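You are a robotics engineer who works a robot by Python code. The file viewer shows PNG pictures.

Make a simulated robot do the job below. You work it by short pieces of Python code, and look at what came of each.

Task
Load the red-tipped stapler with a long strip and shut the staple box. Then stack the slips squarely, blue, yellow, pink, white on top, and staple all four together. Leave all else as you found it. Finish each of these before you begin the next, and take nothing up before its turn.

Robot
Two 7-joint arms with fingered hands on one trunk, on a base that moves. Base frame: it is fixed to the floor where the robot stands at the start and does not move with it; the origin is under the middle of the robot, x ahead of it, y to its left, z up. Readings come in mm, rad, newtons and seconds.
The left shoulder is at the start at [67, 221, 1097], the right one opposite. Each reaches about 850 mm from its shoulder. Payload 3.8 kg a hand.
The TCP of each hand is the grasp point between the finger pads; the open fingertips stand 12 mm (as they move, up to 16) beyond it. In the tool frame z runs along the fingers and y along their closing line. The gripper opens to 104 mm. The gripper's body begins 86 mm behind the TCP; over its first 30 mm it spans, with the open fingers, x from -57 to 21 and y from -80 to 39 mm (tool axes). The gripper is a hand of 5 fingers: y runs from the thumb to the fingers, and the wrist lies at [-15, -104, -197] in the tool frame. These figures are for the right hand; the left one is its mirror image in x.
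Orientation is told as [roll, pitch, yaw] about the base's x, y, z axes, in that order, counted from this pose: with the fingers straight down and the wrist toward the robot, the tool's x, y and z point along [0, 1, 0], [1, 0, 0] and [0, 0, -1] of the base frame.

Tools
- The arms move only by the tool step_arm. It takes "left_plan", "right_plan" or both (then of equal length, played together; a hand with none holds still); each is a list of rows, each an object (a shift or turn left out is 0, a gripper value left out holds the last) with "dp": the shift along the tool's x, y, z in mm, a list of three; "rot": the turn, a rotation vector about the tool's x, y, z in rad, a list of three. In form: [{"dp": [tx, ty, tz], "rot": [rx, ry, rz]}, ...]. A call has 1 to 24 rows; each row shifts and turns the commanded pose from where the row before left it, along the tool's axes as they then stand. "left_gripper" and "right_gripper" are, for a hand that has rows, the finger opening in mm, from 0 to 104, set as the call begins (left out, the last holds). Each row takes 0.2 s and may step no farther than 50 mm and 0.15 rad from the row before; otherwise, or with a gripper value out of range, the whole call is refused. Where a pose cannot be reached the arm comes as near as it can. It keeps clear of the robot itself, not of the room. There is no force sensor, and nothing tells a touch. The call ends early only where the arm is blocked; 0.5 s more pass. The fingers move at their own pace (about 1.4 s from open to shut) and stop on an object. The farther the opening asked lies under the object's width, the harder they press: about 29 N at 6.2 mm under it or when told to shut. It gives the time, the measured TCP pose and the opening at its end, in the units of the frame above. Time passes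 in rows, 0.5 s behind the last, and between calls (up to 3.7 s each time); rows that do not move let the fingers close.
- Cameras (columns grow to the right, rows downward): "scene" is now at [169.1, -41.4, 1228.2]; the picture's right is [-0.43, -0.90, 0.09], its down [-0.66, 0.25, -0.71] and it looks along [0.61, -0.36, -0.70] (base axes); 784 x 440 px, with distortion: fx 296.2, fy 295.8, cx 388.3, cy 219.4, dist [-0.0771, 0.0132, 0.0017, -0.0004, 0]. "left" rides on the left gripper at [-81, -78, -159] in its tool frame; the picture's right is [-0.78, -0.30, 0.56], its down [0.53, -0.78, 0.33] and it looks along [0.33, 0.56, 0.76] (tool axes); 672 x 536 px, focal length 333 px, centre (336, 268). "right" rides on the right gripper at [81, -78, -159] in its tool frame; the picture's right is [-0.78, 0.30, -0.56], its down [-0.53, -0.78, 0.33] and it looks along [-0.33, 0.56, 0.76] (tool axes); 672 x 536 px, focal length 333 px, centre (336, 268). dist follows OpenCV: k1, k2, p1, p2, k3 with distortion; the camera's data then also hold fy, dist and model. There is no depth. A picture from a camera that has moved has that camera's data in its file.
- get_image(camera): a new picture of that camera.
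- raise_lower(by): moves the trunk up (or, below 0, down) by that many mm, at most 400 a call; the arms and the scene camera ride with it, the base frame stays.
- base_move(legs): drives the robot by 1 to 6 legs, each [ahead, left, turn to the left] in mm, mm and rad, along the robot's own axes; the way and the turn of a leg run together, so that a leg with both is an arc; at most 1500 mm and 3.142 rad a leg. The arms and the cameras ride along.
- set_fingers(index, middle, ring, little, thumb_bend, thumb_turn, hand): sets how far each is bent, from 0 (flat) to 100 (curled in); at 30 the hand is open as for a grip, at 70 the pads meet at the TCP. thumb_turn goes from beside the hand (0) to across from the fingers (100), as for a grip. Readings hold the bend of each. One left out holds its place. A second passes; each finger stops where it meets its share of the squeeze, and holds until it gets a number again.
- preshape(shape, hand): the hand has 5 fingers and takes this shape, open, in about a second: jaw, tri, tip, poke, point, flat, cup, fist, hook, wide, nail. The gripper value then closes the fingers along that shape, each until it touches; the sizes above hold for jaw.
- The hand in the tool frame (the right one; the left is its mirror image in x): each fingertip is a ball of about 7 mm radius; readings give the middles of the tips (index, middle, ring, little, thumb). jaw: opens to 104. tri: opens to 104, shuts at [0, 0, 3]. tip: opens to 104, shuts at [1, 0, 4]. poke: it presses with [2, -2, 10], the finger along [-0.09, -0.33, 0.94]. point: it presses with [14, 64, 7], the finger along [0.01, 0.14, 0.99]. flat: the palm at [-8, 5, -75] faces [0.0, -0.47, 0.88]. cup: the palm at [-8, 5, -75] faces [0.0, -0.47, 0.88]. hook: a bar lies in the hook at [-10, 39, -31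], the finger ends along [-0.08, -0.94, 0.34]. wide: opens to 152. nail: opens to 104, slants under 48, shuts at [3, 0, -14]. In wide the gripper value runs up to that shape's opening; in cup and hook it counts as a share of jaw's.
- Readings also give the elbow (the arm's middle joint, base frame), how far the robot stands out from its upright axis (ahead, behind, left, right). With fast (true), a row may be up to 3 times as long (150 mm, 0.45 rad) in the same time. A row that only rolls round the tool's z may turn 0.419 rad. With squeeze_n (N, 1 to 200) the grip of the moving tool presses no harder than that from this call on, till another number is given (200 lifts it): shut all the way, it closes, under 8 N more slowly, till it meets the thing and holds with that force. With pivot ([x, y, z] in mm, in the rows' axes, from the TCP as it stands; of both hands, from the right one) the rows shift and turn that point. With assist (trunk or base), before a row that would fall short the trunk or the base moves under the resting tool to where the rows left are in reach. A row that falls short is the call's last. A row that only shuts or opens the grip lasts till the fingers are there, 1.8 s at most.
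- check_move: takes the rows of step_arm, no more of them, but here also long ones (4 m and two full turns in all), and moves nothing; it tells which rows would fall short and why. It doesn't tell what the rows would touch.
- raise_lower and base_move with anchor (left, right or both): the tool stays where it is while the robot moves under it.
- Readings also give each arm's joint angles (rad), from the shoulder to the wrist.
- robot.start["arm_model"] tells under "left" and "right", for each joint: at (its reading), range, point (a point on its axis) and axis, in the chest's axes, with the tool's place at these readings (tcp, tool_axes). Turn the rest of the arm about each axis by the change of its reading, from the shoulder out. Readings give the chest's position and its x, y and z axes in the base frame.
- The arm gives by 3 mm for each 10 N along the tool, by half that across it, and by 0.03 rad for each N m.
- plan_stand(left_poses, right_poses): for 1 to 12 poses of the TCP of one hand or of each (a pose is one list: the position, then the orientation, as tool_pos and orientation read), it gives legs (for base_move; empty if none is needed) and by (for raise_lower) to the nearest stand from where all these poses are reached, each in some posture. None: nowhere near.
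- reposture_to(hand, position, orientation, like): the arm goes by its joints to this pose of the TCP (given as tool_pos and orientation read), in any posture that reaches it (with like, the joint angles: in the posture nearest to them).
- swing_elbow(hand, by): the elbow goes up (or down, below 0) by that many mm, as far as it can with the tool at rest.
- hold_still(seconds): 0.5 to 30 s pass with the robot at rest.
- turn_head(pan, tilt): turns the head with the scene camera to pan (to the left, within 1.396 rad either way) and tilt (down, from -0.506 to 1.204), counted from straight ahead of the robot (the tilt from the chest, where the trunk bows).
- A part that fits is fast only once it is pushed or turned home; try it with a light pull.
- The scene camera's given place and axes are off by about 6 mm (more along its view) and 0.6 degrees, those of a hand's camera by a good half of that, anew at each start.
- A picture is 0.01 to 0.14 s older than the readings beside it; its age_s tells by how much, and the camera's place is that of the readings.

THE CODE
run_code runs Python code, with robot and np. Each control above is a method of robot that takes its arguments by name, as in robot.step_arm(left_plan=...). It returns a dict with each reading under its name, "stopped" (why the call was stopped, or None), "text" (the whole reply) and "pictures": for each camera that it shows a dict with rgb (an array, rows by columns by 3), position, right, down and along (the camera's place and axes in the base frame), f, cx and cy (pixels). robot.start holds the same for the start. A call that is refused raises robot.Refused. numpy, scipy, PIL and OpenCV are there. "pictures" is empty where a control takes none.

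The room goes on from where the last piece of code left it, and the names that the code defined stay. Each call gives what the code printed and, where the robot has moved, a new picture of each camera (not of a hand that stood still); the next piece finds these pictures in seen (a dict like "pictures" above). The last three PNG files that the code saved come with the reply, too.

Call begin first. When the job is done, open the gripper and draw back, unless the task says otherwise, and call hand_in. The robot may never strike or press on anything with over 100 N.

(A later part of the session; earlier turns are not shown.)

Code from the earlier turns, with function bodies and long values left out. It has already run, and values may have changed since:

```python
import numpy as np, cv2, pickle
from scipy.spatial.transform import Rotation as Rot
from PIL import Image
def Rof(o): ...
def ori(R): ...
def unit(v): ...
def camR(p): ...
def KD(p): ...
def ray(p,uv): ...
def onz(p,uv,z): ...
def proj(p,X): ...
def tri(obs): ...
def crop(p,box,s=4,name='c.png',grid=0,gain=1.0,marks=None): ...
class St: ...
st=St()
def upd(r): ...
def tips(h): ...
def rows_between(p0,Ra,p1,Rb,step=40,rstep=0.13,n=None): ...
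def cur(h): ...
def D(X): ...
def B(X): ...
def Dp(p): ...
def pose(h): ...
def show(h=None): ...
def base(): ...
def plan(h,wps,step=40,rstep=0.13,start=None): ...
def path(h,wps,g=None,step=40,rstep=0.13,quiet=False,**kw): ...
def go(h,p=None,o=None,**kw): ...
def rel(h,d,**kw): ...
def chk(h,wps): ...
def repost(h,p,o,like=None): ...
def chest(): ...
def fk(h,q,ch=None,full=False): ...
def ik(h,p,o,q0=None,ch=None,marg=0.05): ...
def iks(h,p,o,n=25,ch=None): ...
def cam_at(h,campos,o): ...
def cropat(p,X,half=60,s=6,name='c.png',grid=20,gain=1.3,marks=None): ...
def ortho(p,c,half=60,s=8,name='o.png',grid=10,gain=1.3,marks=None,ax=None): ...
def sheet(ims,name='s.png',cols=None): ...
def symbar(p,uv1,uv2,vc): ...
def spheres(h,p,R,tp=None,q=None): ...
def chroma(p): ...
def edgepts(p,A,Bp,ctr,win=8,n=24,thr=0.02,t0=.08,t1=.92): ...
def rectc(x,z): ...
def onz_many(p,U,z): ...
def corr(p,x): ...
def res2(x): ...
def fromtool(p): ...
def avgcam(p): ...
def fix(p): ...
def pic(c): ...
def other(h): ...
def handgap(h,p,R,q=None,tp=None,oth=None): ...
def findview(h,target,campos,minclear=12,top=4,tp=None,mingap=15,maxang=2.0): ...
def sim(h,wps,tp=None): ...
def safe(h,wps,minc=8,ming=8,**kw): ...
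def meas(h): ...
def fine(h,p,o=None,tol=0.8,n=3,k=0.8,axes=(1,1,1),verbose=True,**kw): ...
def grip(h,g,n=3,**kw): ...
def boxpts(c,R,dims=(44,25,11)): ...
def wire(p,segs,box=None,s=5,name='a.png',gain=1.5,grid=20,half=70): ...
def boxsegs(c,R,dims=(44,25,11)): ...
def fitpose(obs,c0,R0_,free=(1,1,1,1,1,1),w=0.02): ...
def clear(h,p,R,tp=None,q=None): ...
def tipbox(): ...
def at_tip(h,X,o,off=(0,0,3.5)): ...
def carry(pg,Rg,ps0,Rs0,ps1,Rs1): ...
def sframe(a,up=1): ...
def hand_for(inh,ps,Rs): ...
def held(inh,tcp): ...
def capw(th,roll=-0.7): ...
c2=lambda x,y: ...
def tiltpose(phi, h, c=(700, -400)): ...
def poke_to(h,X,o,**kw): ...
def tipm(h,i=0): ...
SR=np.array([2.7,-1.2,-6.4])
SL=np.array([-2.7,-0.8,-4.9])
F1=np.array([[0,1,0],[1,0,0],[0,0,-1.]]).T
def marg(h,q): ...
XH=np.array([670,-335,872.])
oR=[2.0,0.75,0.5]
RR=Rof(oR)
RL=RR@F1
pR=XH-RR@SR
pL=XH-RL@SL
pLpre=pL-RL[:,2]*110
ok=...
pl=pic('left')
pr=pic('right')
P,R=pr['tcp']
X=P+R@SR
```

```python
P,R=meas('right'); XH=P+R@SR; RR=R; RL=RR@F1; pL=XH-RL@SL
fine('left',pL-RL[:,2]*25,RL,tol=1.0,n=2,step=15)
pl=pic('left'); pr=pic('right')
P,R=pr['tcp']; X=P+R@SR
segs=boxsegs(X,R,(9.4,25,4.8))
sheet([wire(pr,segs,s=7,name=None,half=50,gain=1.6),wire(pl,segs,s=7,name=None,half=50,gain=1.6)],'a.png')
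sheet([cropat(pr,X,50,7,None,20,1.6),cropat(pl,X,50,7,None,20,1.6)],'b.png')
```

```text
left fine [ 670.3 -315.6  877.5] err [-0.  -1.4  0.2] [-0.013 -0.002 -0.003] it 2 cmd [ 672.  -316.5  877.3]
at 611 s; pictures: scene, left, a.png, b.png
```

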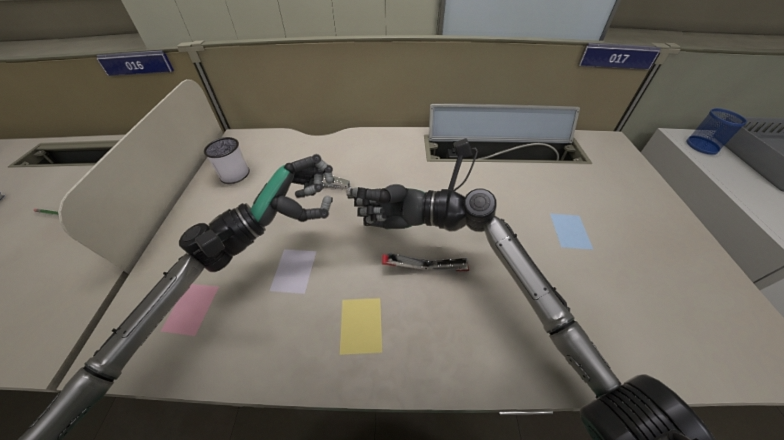

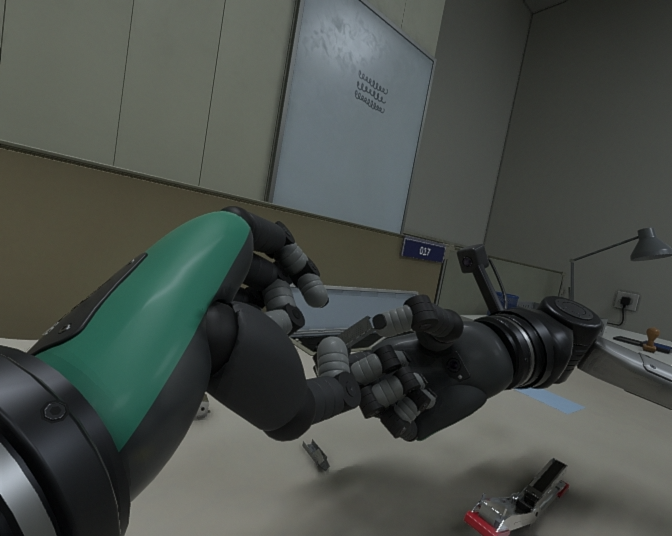

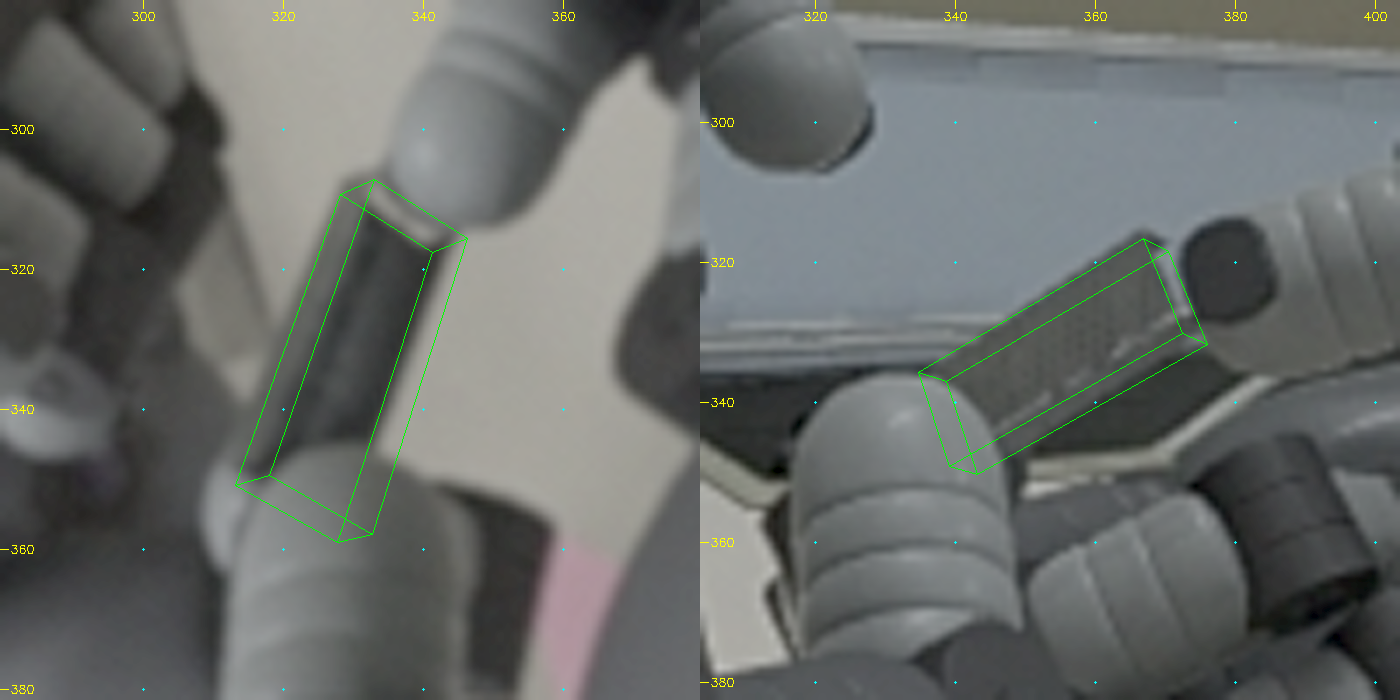

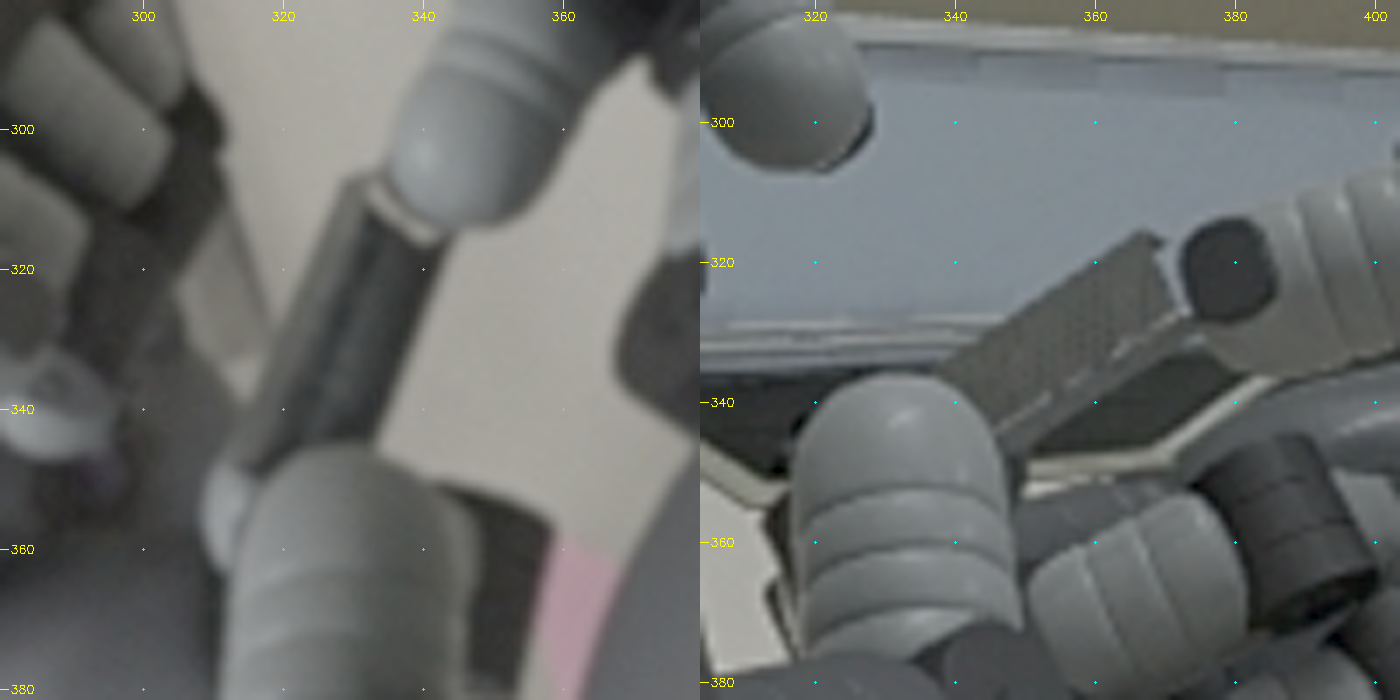

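```python
SR=np.array([3.3,-1.0,-6.2])
for g in (10,4,0):
    grip('left',g,3,squeeze_n=4)
pl=pic('left'); a=cropat(pl,pl['tcp'][0]+pl['tcp'][1]@SL,45,7,None,20,1.6)
grip('left',14,3)
pl=pic('left'); b=cropat(pl,pl['tcp'][0]+pl['tcp'][1]@SL,45,7,None,20,1.6)
sheet([a,b],'a.png')
```

```text
left gap 9.9 idx [-2.4, 11.9, -13.4] thumb [-3.0, -13.5, -15.4] pos [ 670.8 -316.5  877.2]
left gap 3.9 idx [-3.7, 8.8, -12.9] thumb [-3.4, -10.1, -14.9] pos [ 670.8 -316.5  877.1]
left gap 0.0 idx [-4.1, 3.5, -12.5] thumb [-2.3, -6.4, -16.2] pos [ 670.8 -316.5  877.1]
left gap 14.4 idx [-3.0, 14.8, -13.5] thumb [-1.8, -15.0, -14.7] pos [ 670.8 -316.5  877.2]
at 619 s; pictures: scene, left, a.png
```

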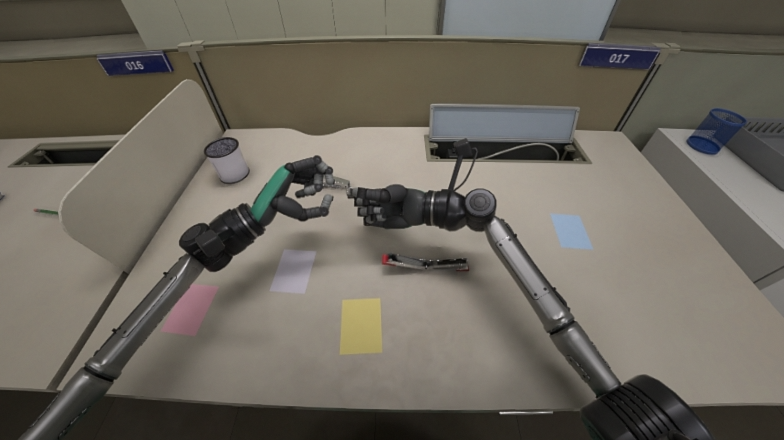

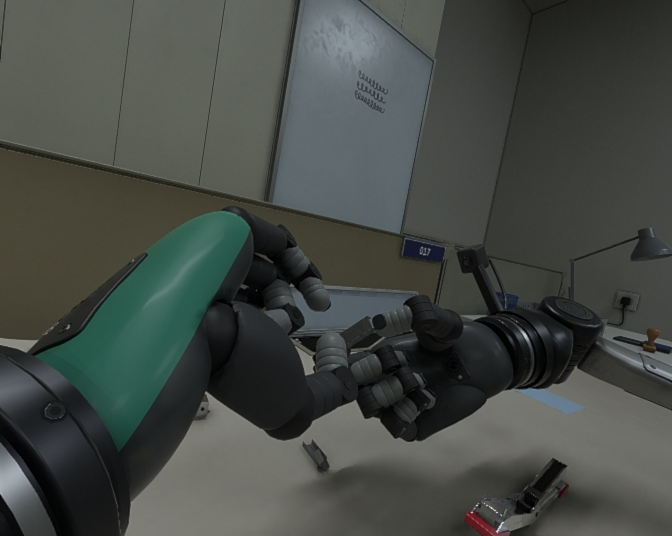

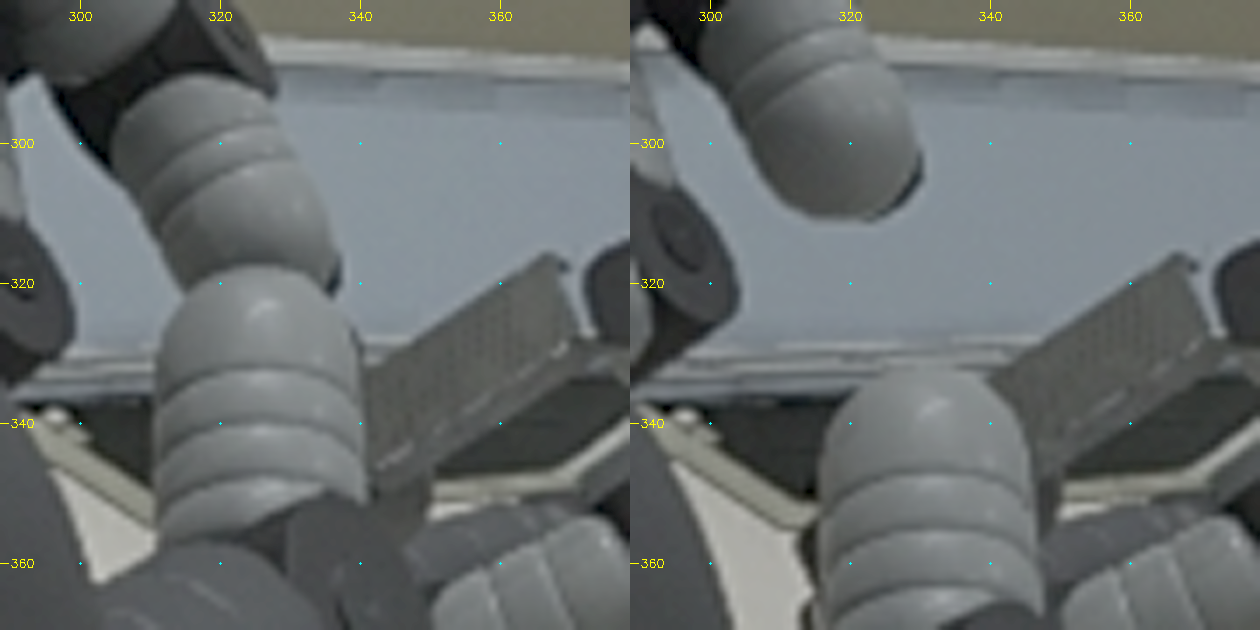

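```python
def balls(p,tp,s=7,half=50,X=None,gain=1.7,segs=(),name=None,r=7):
    u=proj(p,X)[0]; box=(u[0]-half,u[1]-half,u[0]+half,u[1]+half)
    c=wire(p,segs,box,s,None,gain) if len(segs) else crop(p,box,s,None,20,gain)
    x0=max(int(box[0]),0);y0=max(int(box[1]),0)
    for t in tp:
        d=unit(t-p['position']); a=unit(np.cross(d,[0,0,1.])); b=np.cross(d,a)
        C=np.array([t+r*(a*np.cos(k)+b*np.sin(k)) for k in np.linspace(0,6.283,40)])
        U=((proj(p,C)-[x0,y0]+.5)*s).round().astype(np.int32); cv2.polylines(c,[U],False,(255,60,60),1)
    if name: Image.fromarray(c).save(name)
    return c
def both(segs=True,half=50,s=7):
    global pl,pr
    pl=pic('left'); pr=pic('right')
    P,R=pr['tcp']; Pl,Rl=pl['tcp']; X=P+R@SR
    tp=[P+R@pr['ft']['right'][i] for i in (0,4)]+[Pl+Rl@pl['ft']['left'][i] for i in (0,4)]
    sg=boxsegs(X,R,(9.0,25,4.8)) if segs else ()
    sheet([balls(pr,tp,s,half,X,segs=sg),balls(pl,tp,s,half,X,segs=sg)],'a.png')
    sheet([balls(pr,[],s,half,X),balls(pl,[],s,half,X)],'b.png')
    print('strip in left tool',(Rl.T@(X-Pl)).round(1),'rot',Rot.from_matrix((R@F1).T@Rl).as_rotvec().round(3))
both(half=58,s=6)
```

```text
strip in left tool [-1.8 -0.5 18.7] rot [-0.007 -0.011  0.   ]
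at 619 s; pictures: a.png, b.png
```

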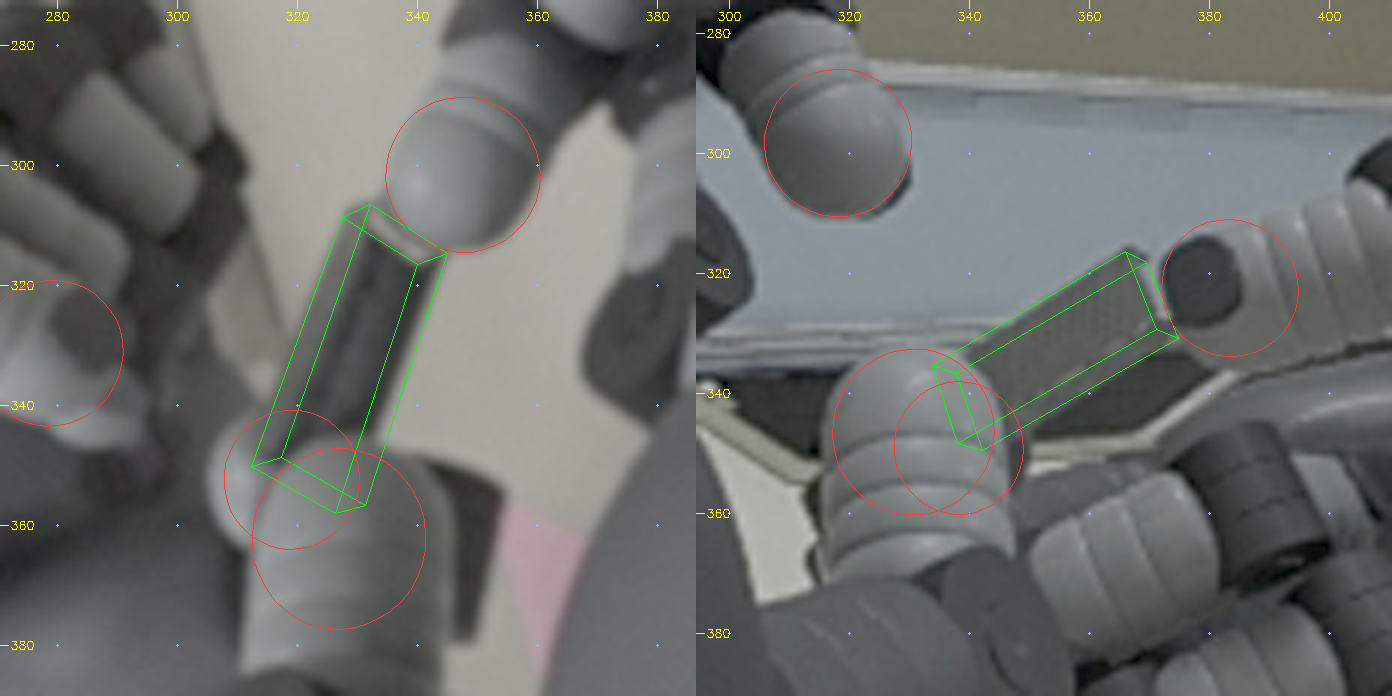

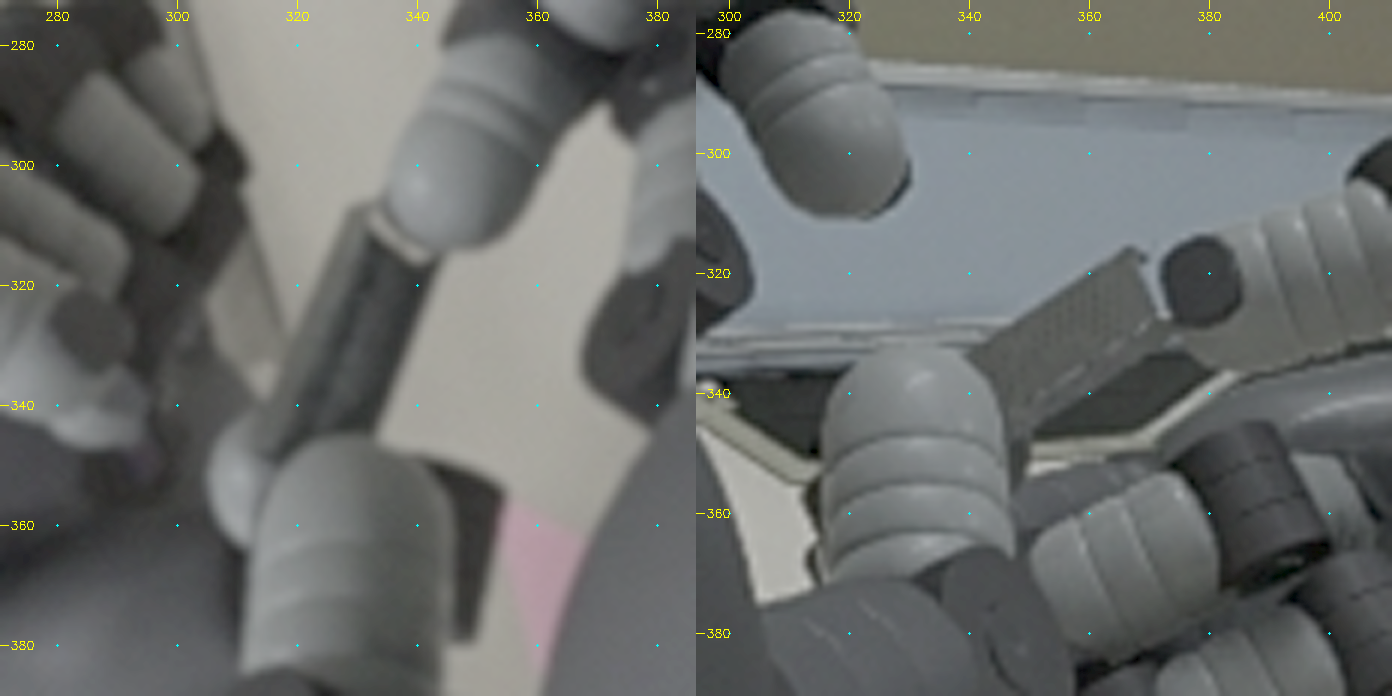

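```python
SL=np.array([-3.2,-1.3,-5.5]); TL=Rot.from_rotvec([-0.08,0,0]).as_matrix()
def avgmeas(h,n=1):
    return meas(h)
P,R=meas('right'); XH=P+R@SR; RR=R; RL=RR@F1@TL; pL=XH-RL@SL
fine('left',pL-RL[:,2]*12,RL,tol=0.8,n=2,step=8)
e=cur('left')[0]-(pL-RL[:,2]*12)
go('left',pL+e-RL[:,2]*2,RL,step=4)
both(half=58,s=6)
```

```text
left fine [ 673.2 -326.9  872.4] err [-0.5 -0.2 -1.1] [-0.008  0.005  0.001] it 2 cmd [ 674.6 -327.5  871.4]
left at [ 676.1 -335.9  869.8] err [-1.   1.1  0.9] [-0.008  0.004  0.   ] gap 14.4
strip in left tool [-3.6 -0.6 -3.4] rot [-0.084 -0.006 -0.006]
at 623 s; pictures: scene, left, a.png, b.png
```

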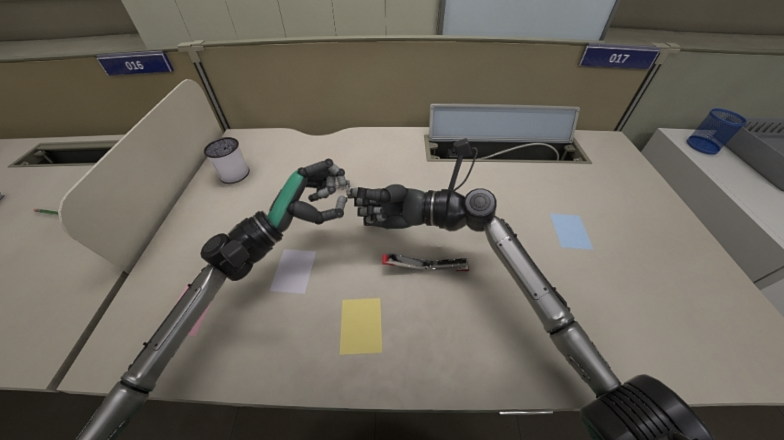

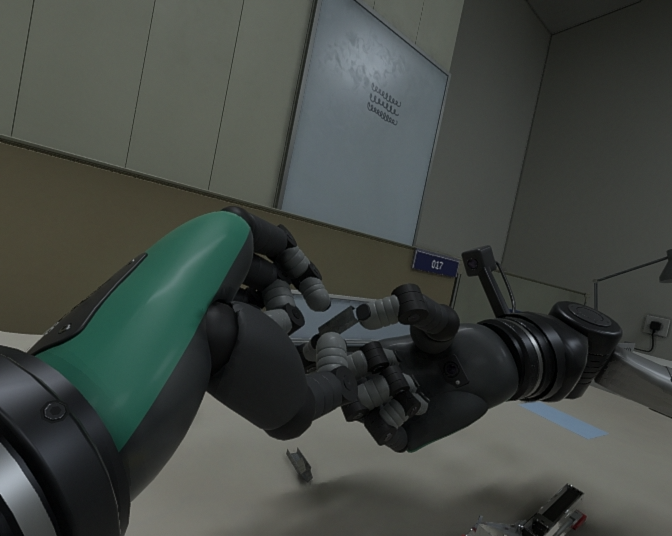

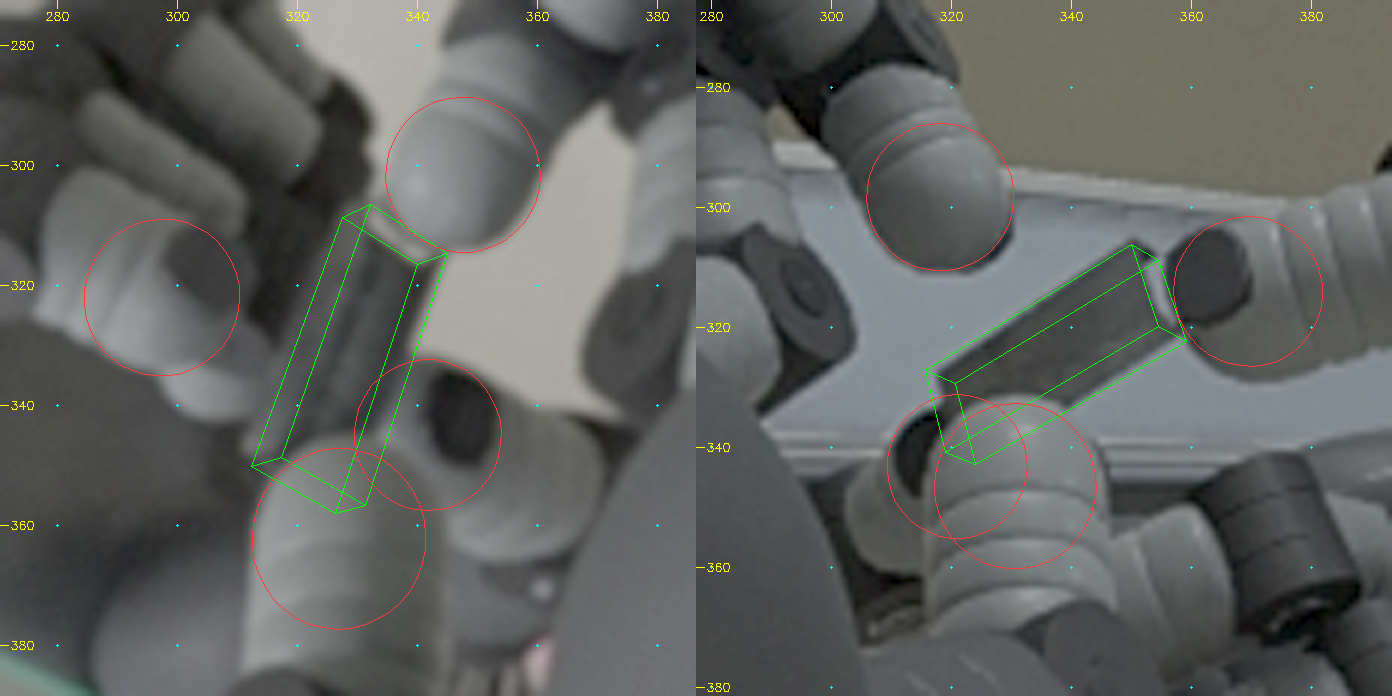

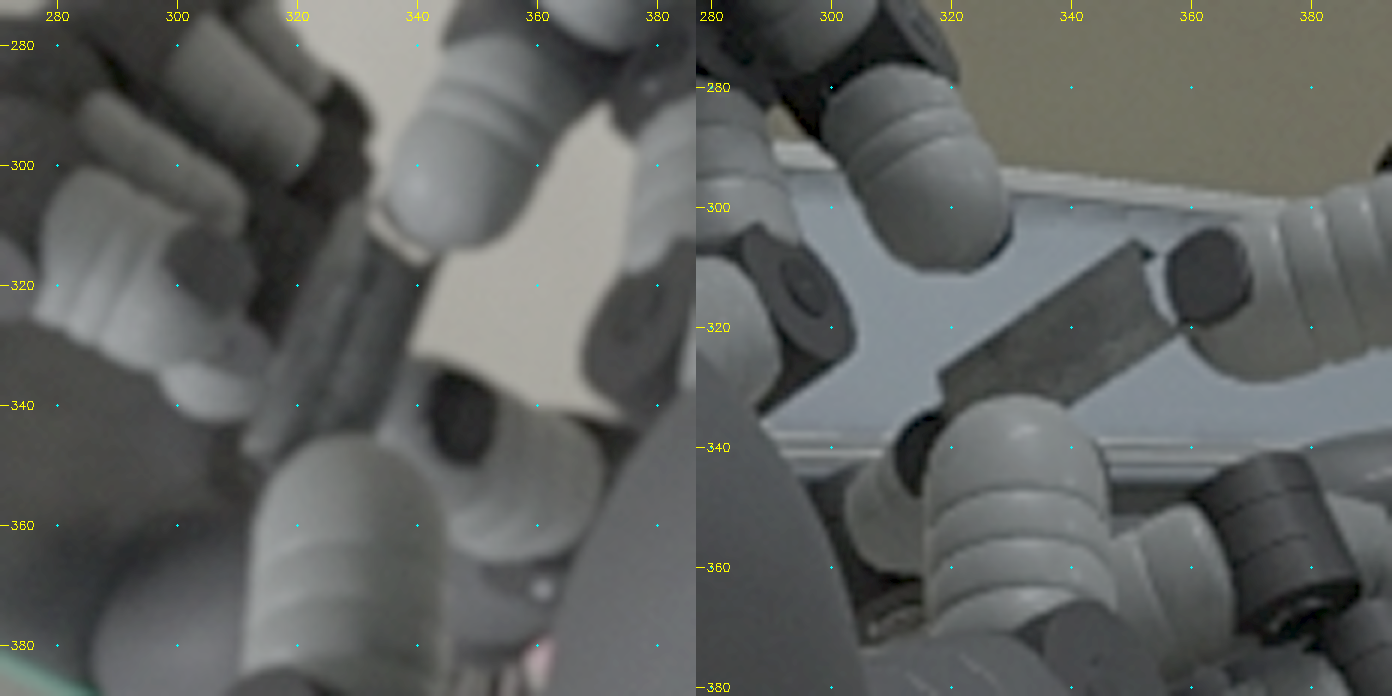

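```python
def relstrip():
    P,R=meas('right'); Pl,Rl=meas('left'); return Rl.T@(P+R@SR-Pl),Rl
for it in range(4):
    s,Rl=relstrip(); e=s-SL; print(s.round(1))
    if abs(e[2])<0.5 and abs(e[1])<0.9: break
    rel('left',Rl@e*0.9,quiet=True)
print(relstrip()[0].round(1))
grip('left',0,5,squeeze_n=4)
print(st.r['right_fingertips'],st.r['right_finger_gap'])
both(half=58,s=6)
```

```text
[-3.6 -0.6 -3.4]
[-2.8 -1.  -5.6]
[-2.8 -1.  -5.6]
left gap 0.1 idx [-3.5, 2.7, -13.9] thumb [-1.3, -8.3, -15.8] pos [ 676.2 -337.9  870.1]
[[2.4, 16.5, -13.4], [-8.7, -3.3, -54.1], [-25.0, -5.4, -62.0], [-37.0, -7.3, -67.7], [3.0, -19.0, -13.7]] 17.3
strip in left tool [-2.6 -1.1 -5.4] rot [-0.084 -0.005 -0.006]
at 626 s; pictures: scene, left, a.png, b.png
```

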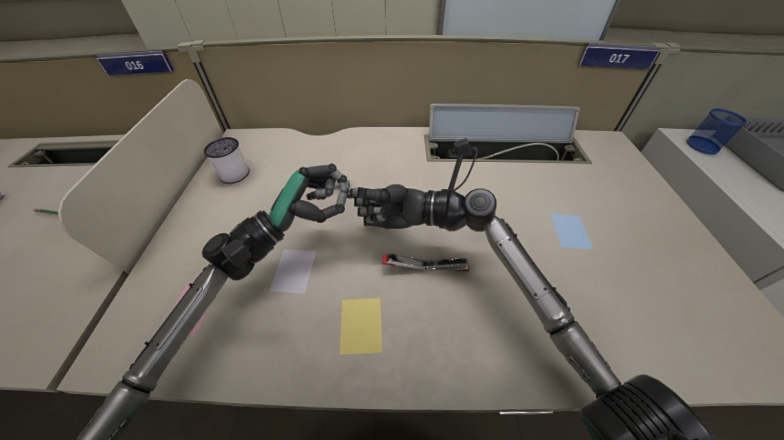

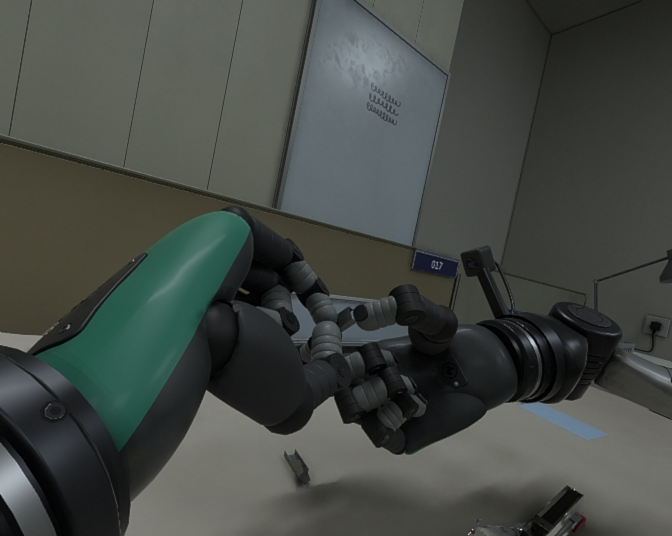

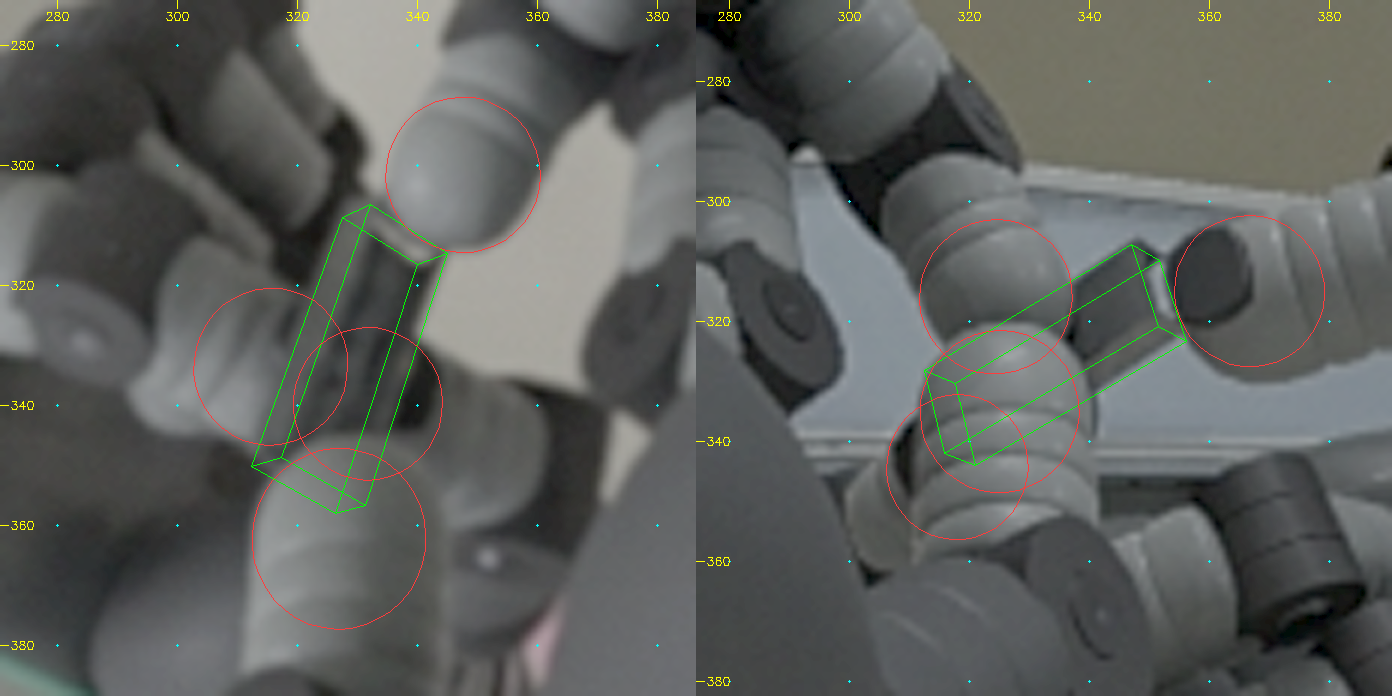

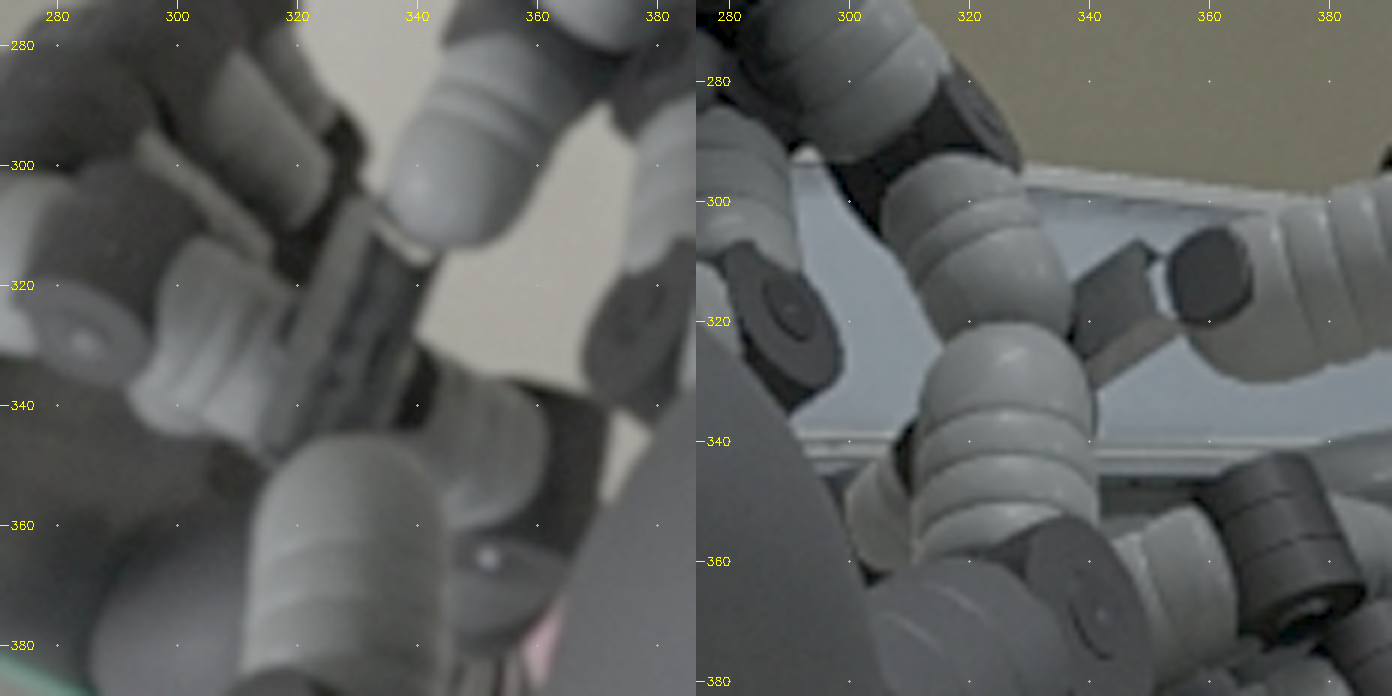

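```python
grip('left',12,3)
SL=np.array([-3.0,-1.5,-8.7])
for it in range(4):
    s,Rl=relstrip(); e=s-SL; print(s.round(1))
    if abs(e[2])<0.45 and abs(e[1])<0.9: break
    rel('left',Rl@e*0.9,quiet=True)
print(relstrip()[0].round(1))
grip('left',0,5,squeeze_n=4)
print(st.r['right_fingertips'],st.r['right_finger_gap'])
both(half=58,s=6)
```

```text
left gap 12.1 idx [-3.9, 13.0, -13.6] thumb [-2.0, -14.0, -15.4] pos [ 676.2 -338.   870.1]
[-2.6 -1.1 -5.5]
[-3.6 -2.1 -8.3]
[-3.6 -2.1 -8.3]
left gap 0.0 idx [-4.1, 3.8, -15.2] thumb [-3.1, -8.8, -16.1] pos [ 677.7 -340.1  869.6]
[[2.4, 16.5, -13.4], [-8.7, -3.3, -54.1], [-25.0, -5.4, -62.0], [-37.0, -7.3, -67.7], [3.0, -19.0, -13.7]] 17.4
strip in left tool [-3.4 -1.5 -7.6] rot [-0.084 -0.004 -0.006]
at 631 s; pictures: scene, a.png, b.png
```

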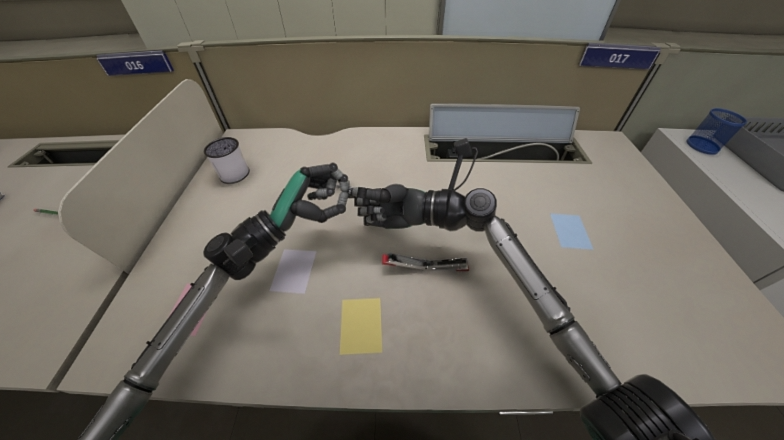

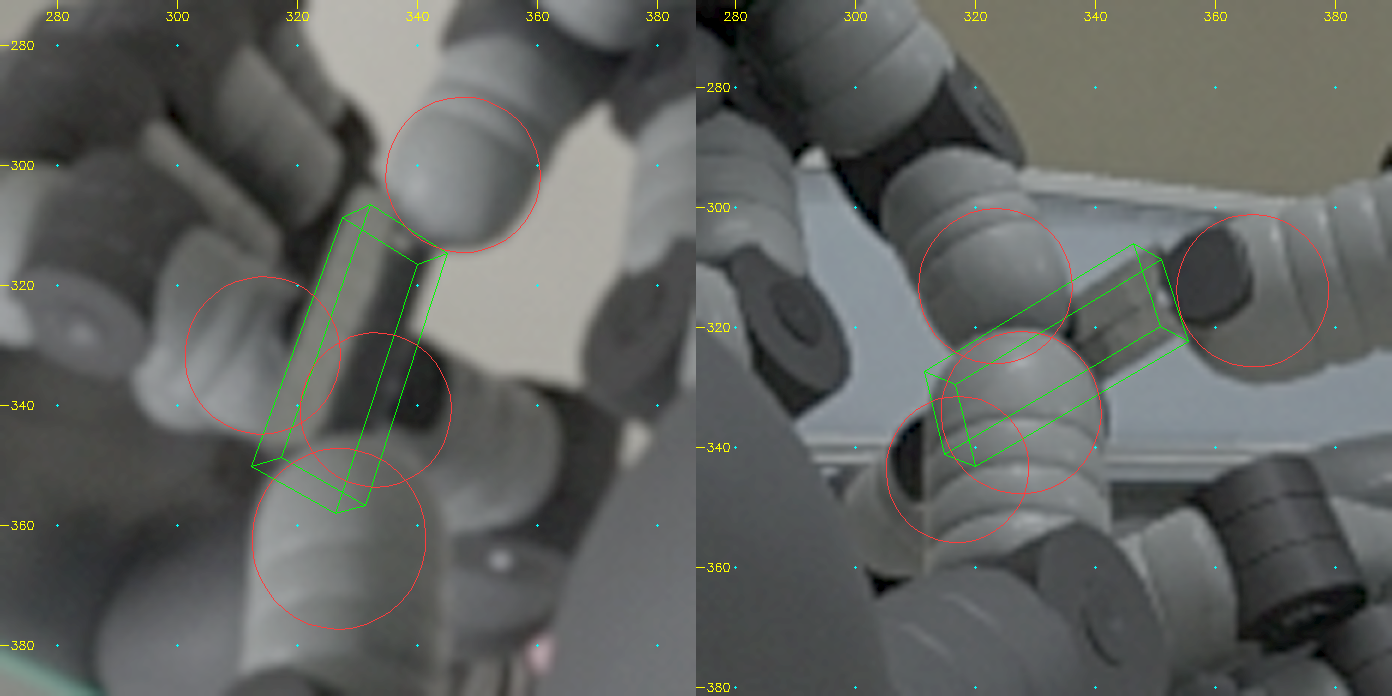

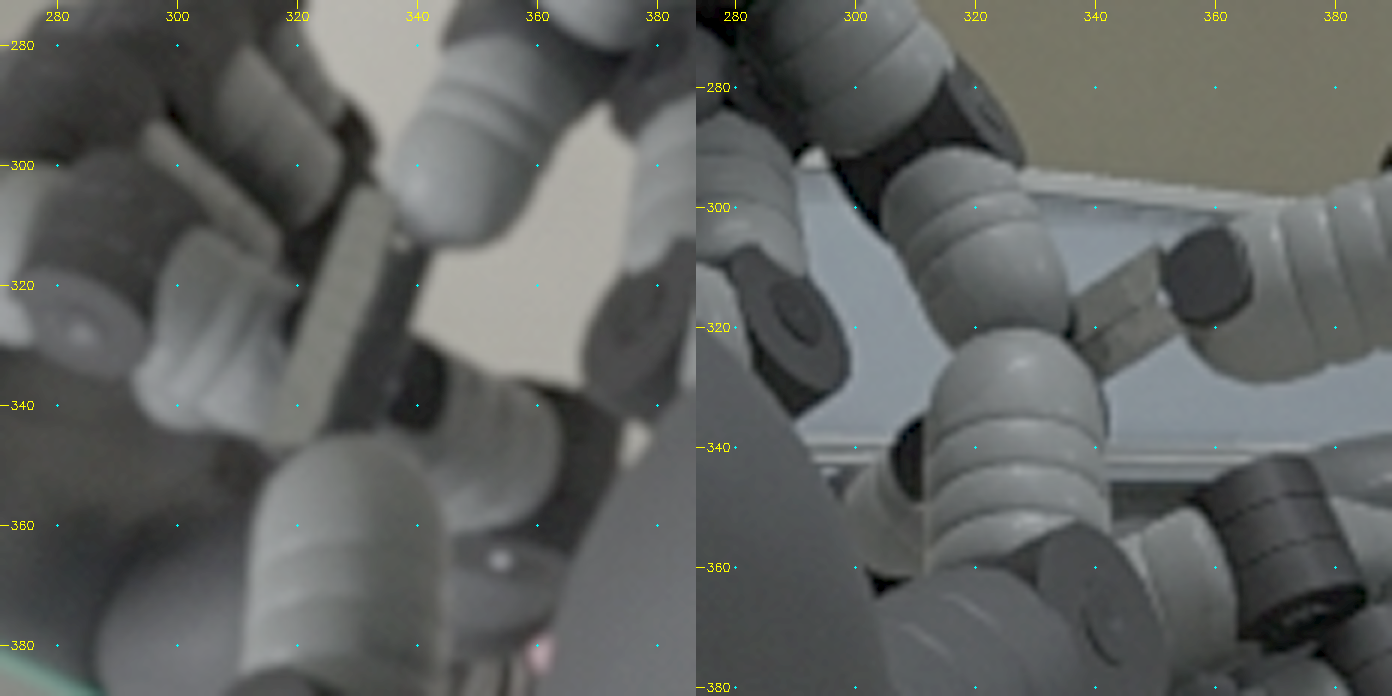

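```python
grip('left',18,3)
Rl=cur('left')[1]
rel('left',-Rl[:,2]*12,step=4)
print(st.r['right_fingertips'],st.r['right_finger_gap'])
both(half=35,s=10)
```

```text
left gap 17.4 idx [-3.3, 16.3, -13.0] thumb [-0.9, -17.2, -14.1] pos [ 678.  -340.4  869.7]
left at [ 673.9 -328.7  873.6] err [-2.1  1.4  2.2] [-0.008  0.004  0.   ] gap 17.4
[[2.4, 16.5, -13.4], [-8.7, -3.3, -54.1], [-25.0, -5.4, -62.0], [-37.0, -7.3, -67.7], [3.0, -19.0, -13.7]] 17.4
strip in left tool [-2.5 -1.9  4.9] rot [-0.084 -0.005 -0.007]
at 634 s; pictures: scene, left, a.png, b.png
```

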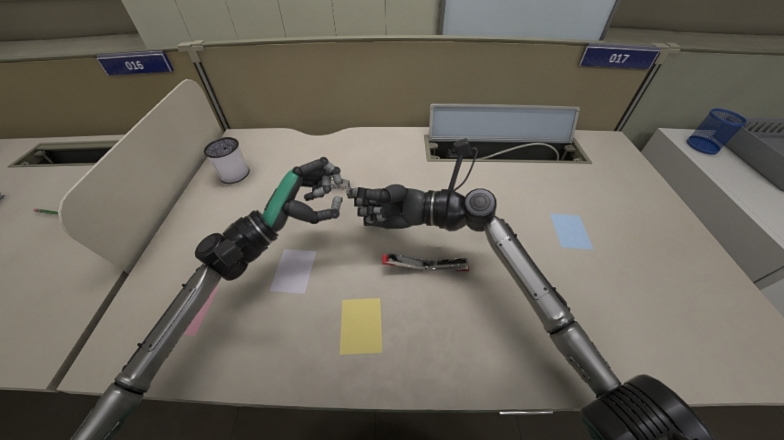

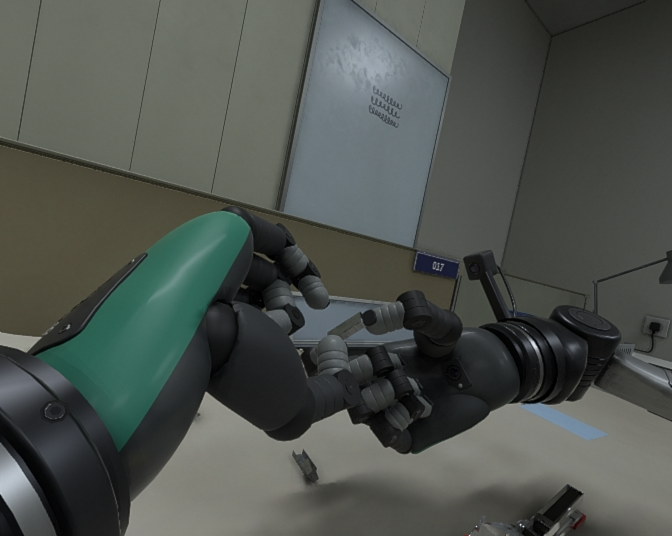

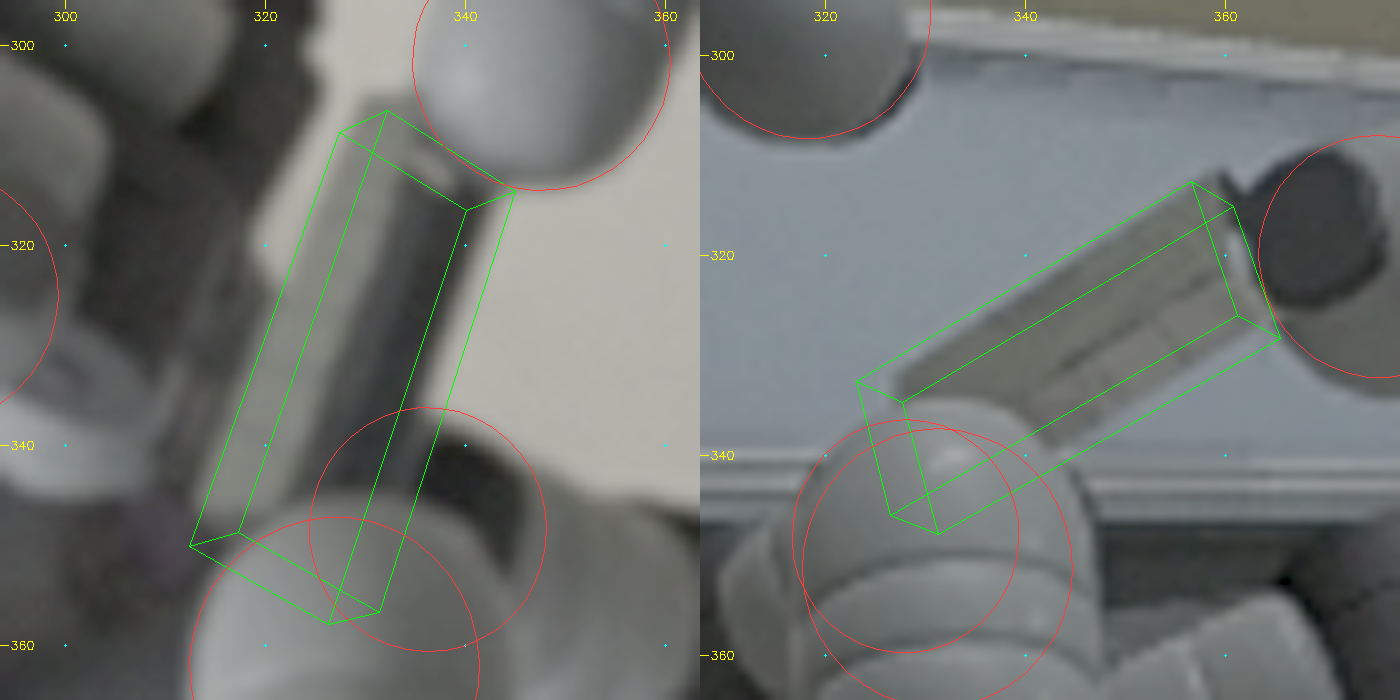

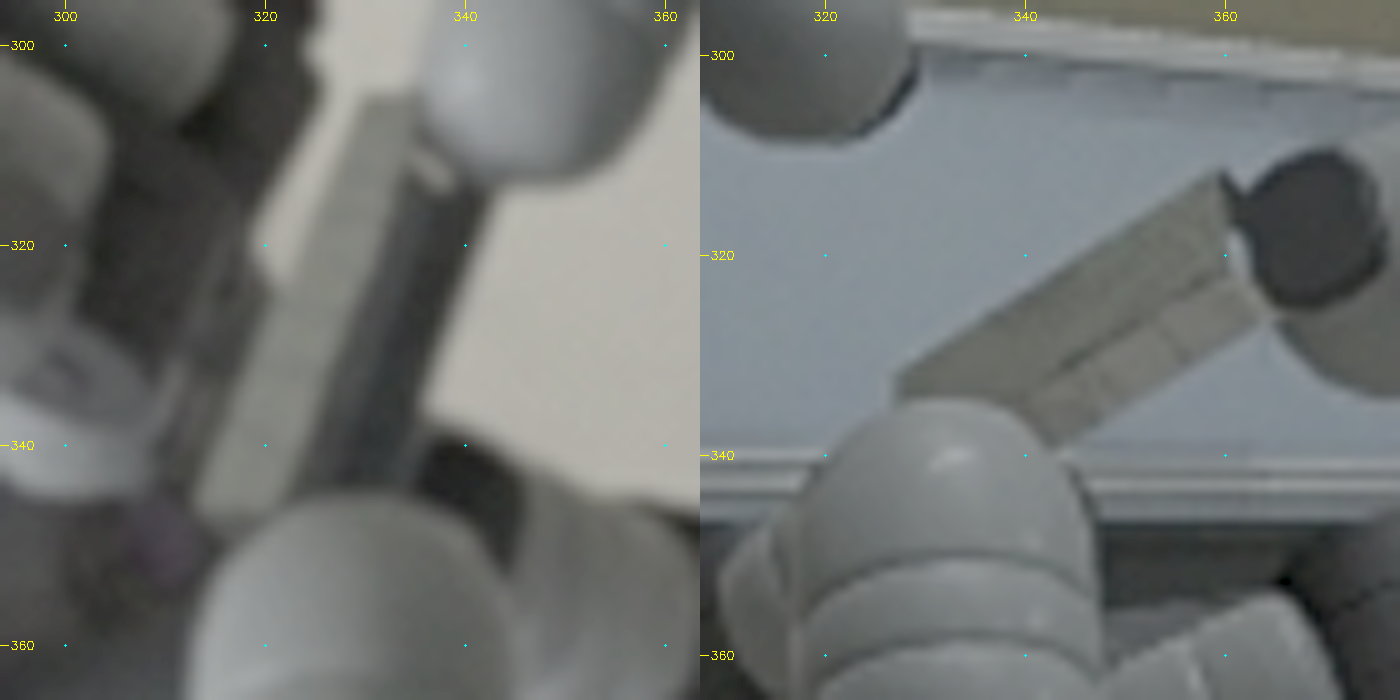

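```python
P,R=pr['tcp']
for w,hh,l in ((4.5,2.4,12.5),(4.3,2.4,12.3),(4.3,2.2,12.3),(4.7,2.4,12.5)):
    obs=[(pr,(w,l,hh),(330.0,305.3)),(pr,(w,-l,hh),(312.7,346.7)),(pr,(w,l,-hh),(336,305.3)),(pr,(-w,l,-hh),(343.3,314.3)),
     (pl,(w,-l,hh),(359.5,311.7)),(pl,(-w,-l,hh),(360.3,321.3)),(pl,(-w,-l,-hh),(364.3,326.5)),(pl,(w,l,hh),(326.8,332.3))]
    c,Rq=fitpose(obs,P+R@SR,R)
    print(w,hh,l,(R.T@(c-P)).round(1),Rot.from_matrix(R.T@Rq).as_rotvec())
obs=[(pr,(4.4,12.4,2.4),(330.0,305.3)),(pr,(4.4,-12.4,2.4),(312.7,346.7)),(pr,(4.4,12.4,-2.4),(336,305.3)),(pr,(-4.4,12.4,-2.4),(343.3,314.3)),
     (pl,(4.4,-12.4,2.4),(359.5,311.7)),(pl,(-4.4,-12.4,2.4),(360.3,321.3)),(pl,(-4.4,-12.4,-2.4),(364.3,326.5)),(pl,(4.4,12.4,2.4),(326.8,332.3))]
c,Rq=fitpose(obs,P+R@SR,R)
sg=boxsegs(c,Rq,(8.8,24.8,4.8))
sheet([wire(pr,sg,s=10,name=None,half=35,gain=1.6),wire(pl,sg,s=10,name=None,half=35,gain=1.6)],'a.png')
```

```text
px res 0.85
4.5 2.4 12.5 [ 4.7 -1.1 -8.2] [-0.007  0.469  0.018]
px res 0.88
4.3 2.4 12.3 [ 4.9 -1.1 -8.4] [-0.01   0.435  0.018]
px res 0.63
4.3 2.2 12.3 [ 4.9 -1.1 -8.4] [-0.015  0.422  0.02 ]
px res 0.91
4.7 2.4 12.5 [ 4.7 -1.1 -8.1] [-0.007  0.49   0.018]
px res 0.87
at 634 s; pictures: a.png
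```

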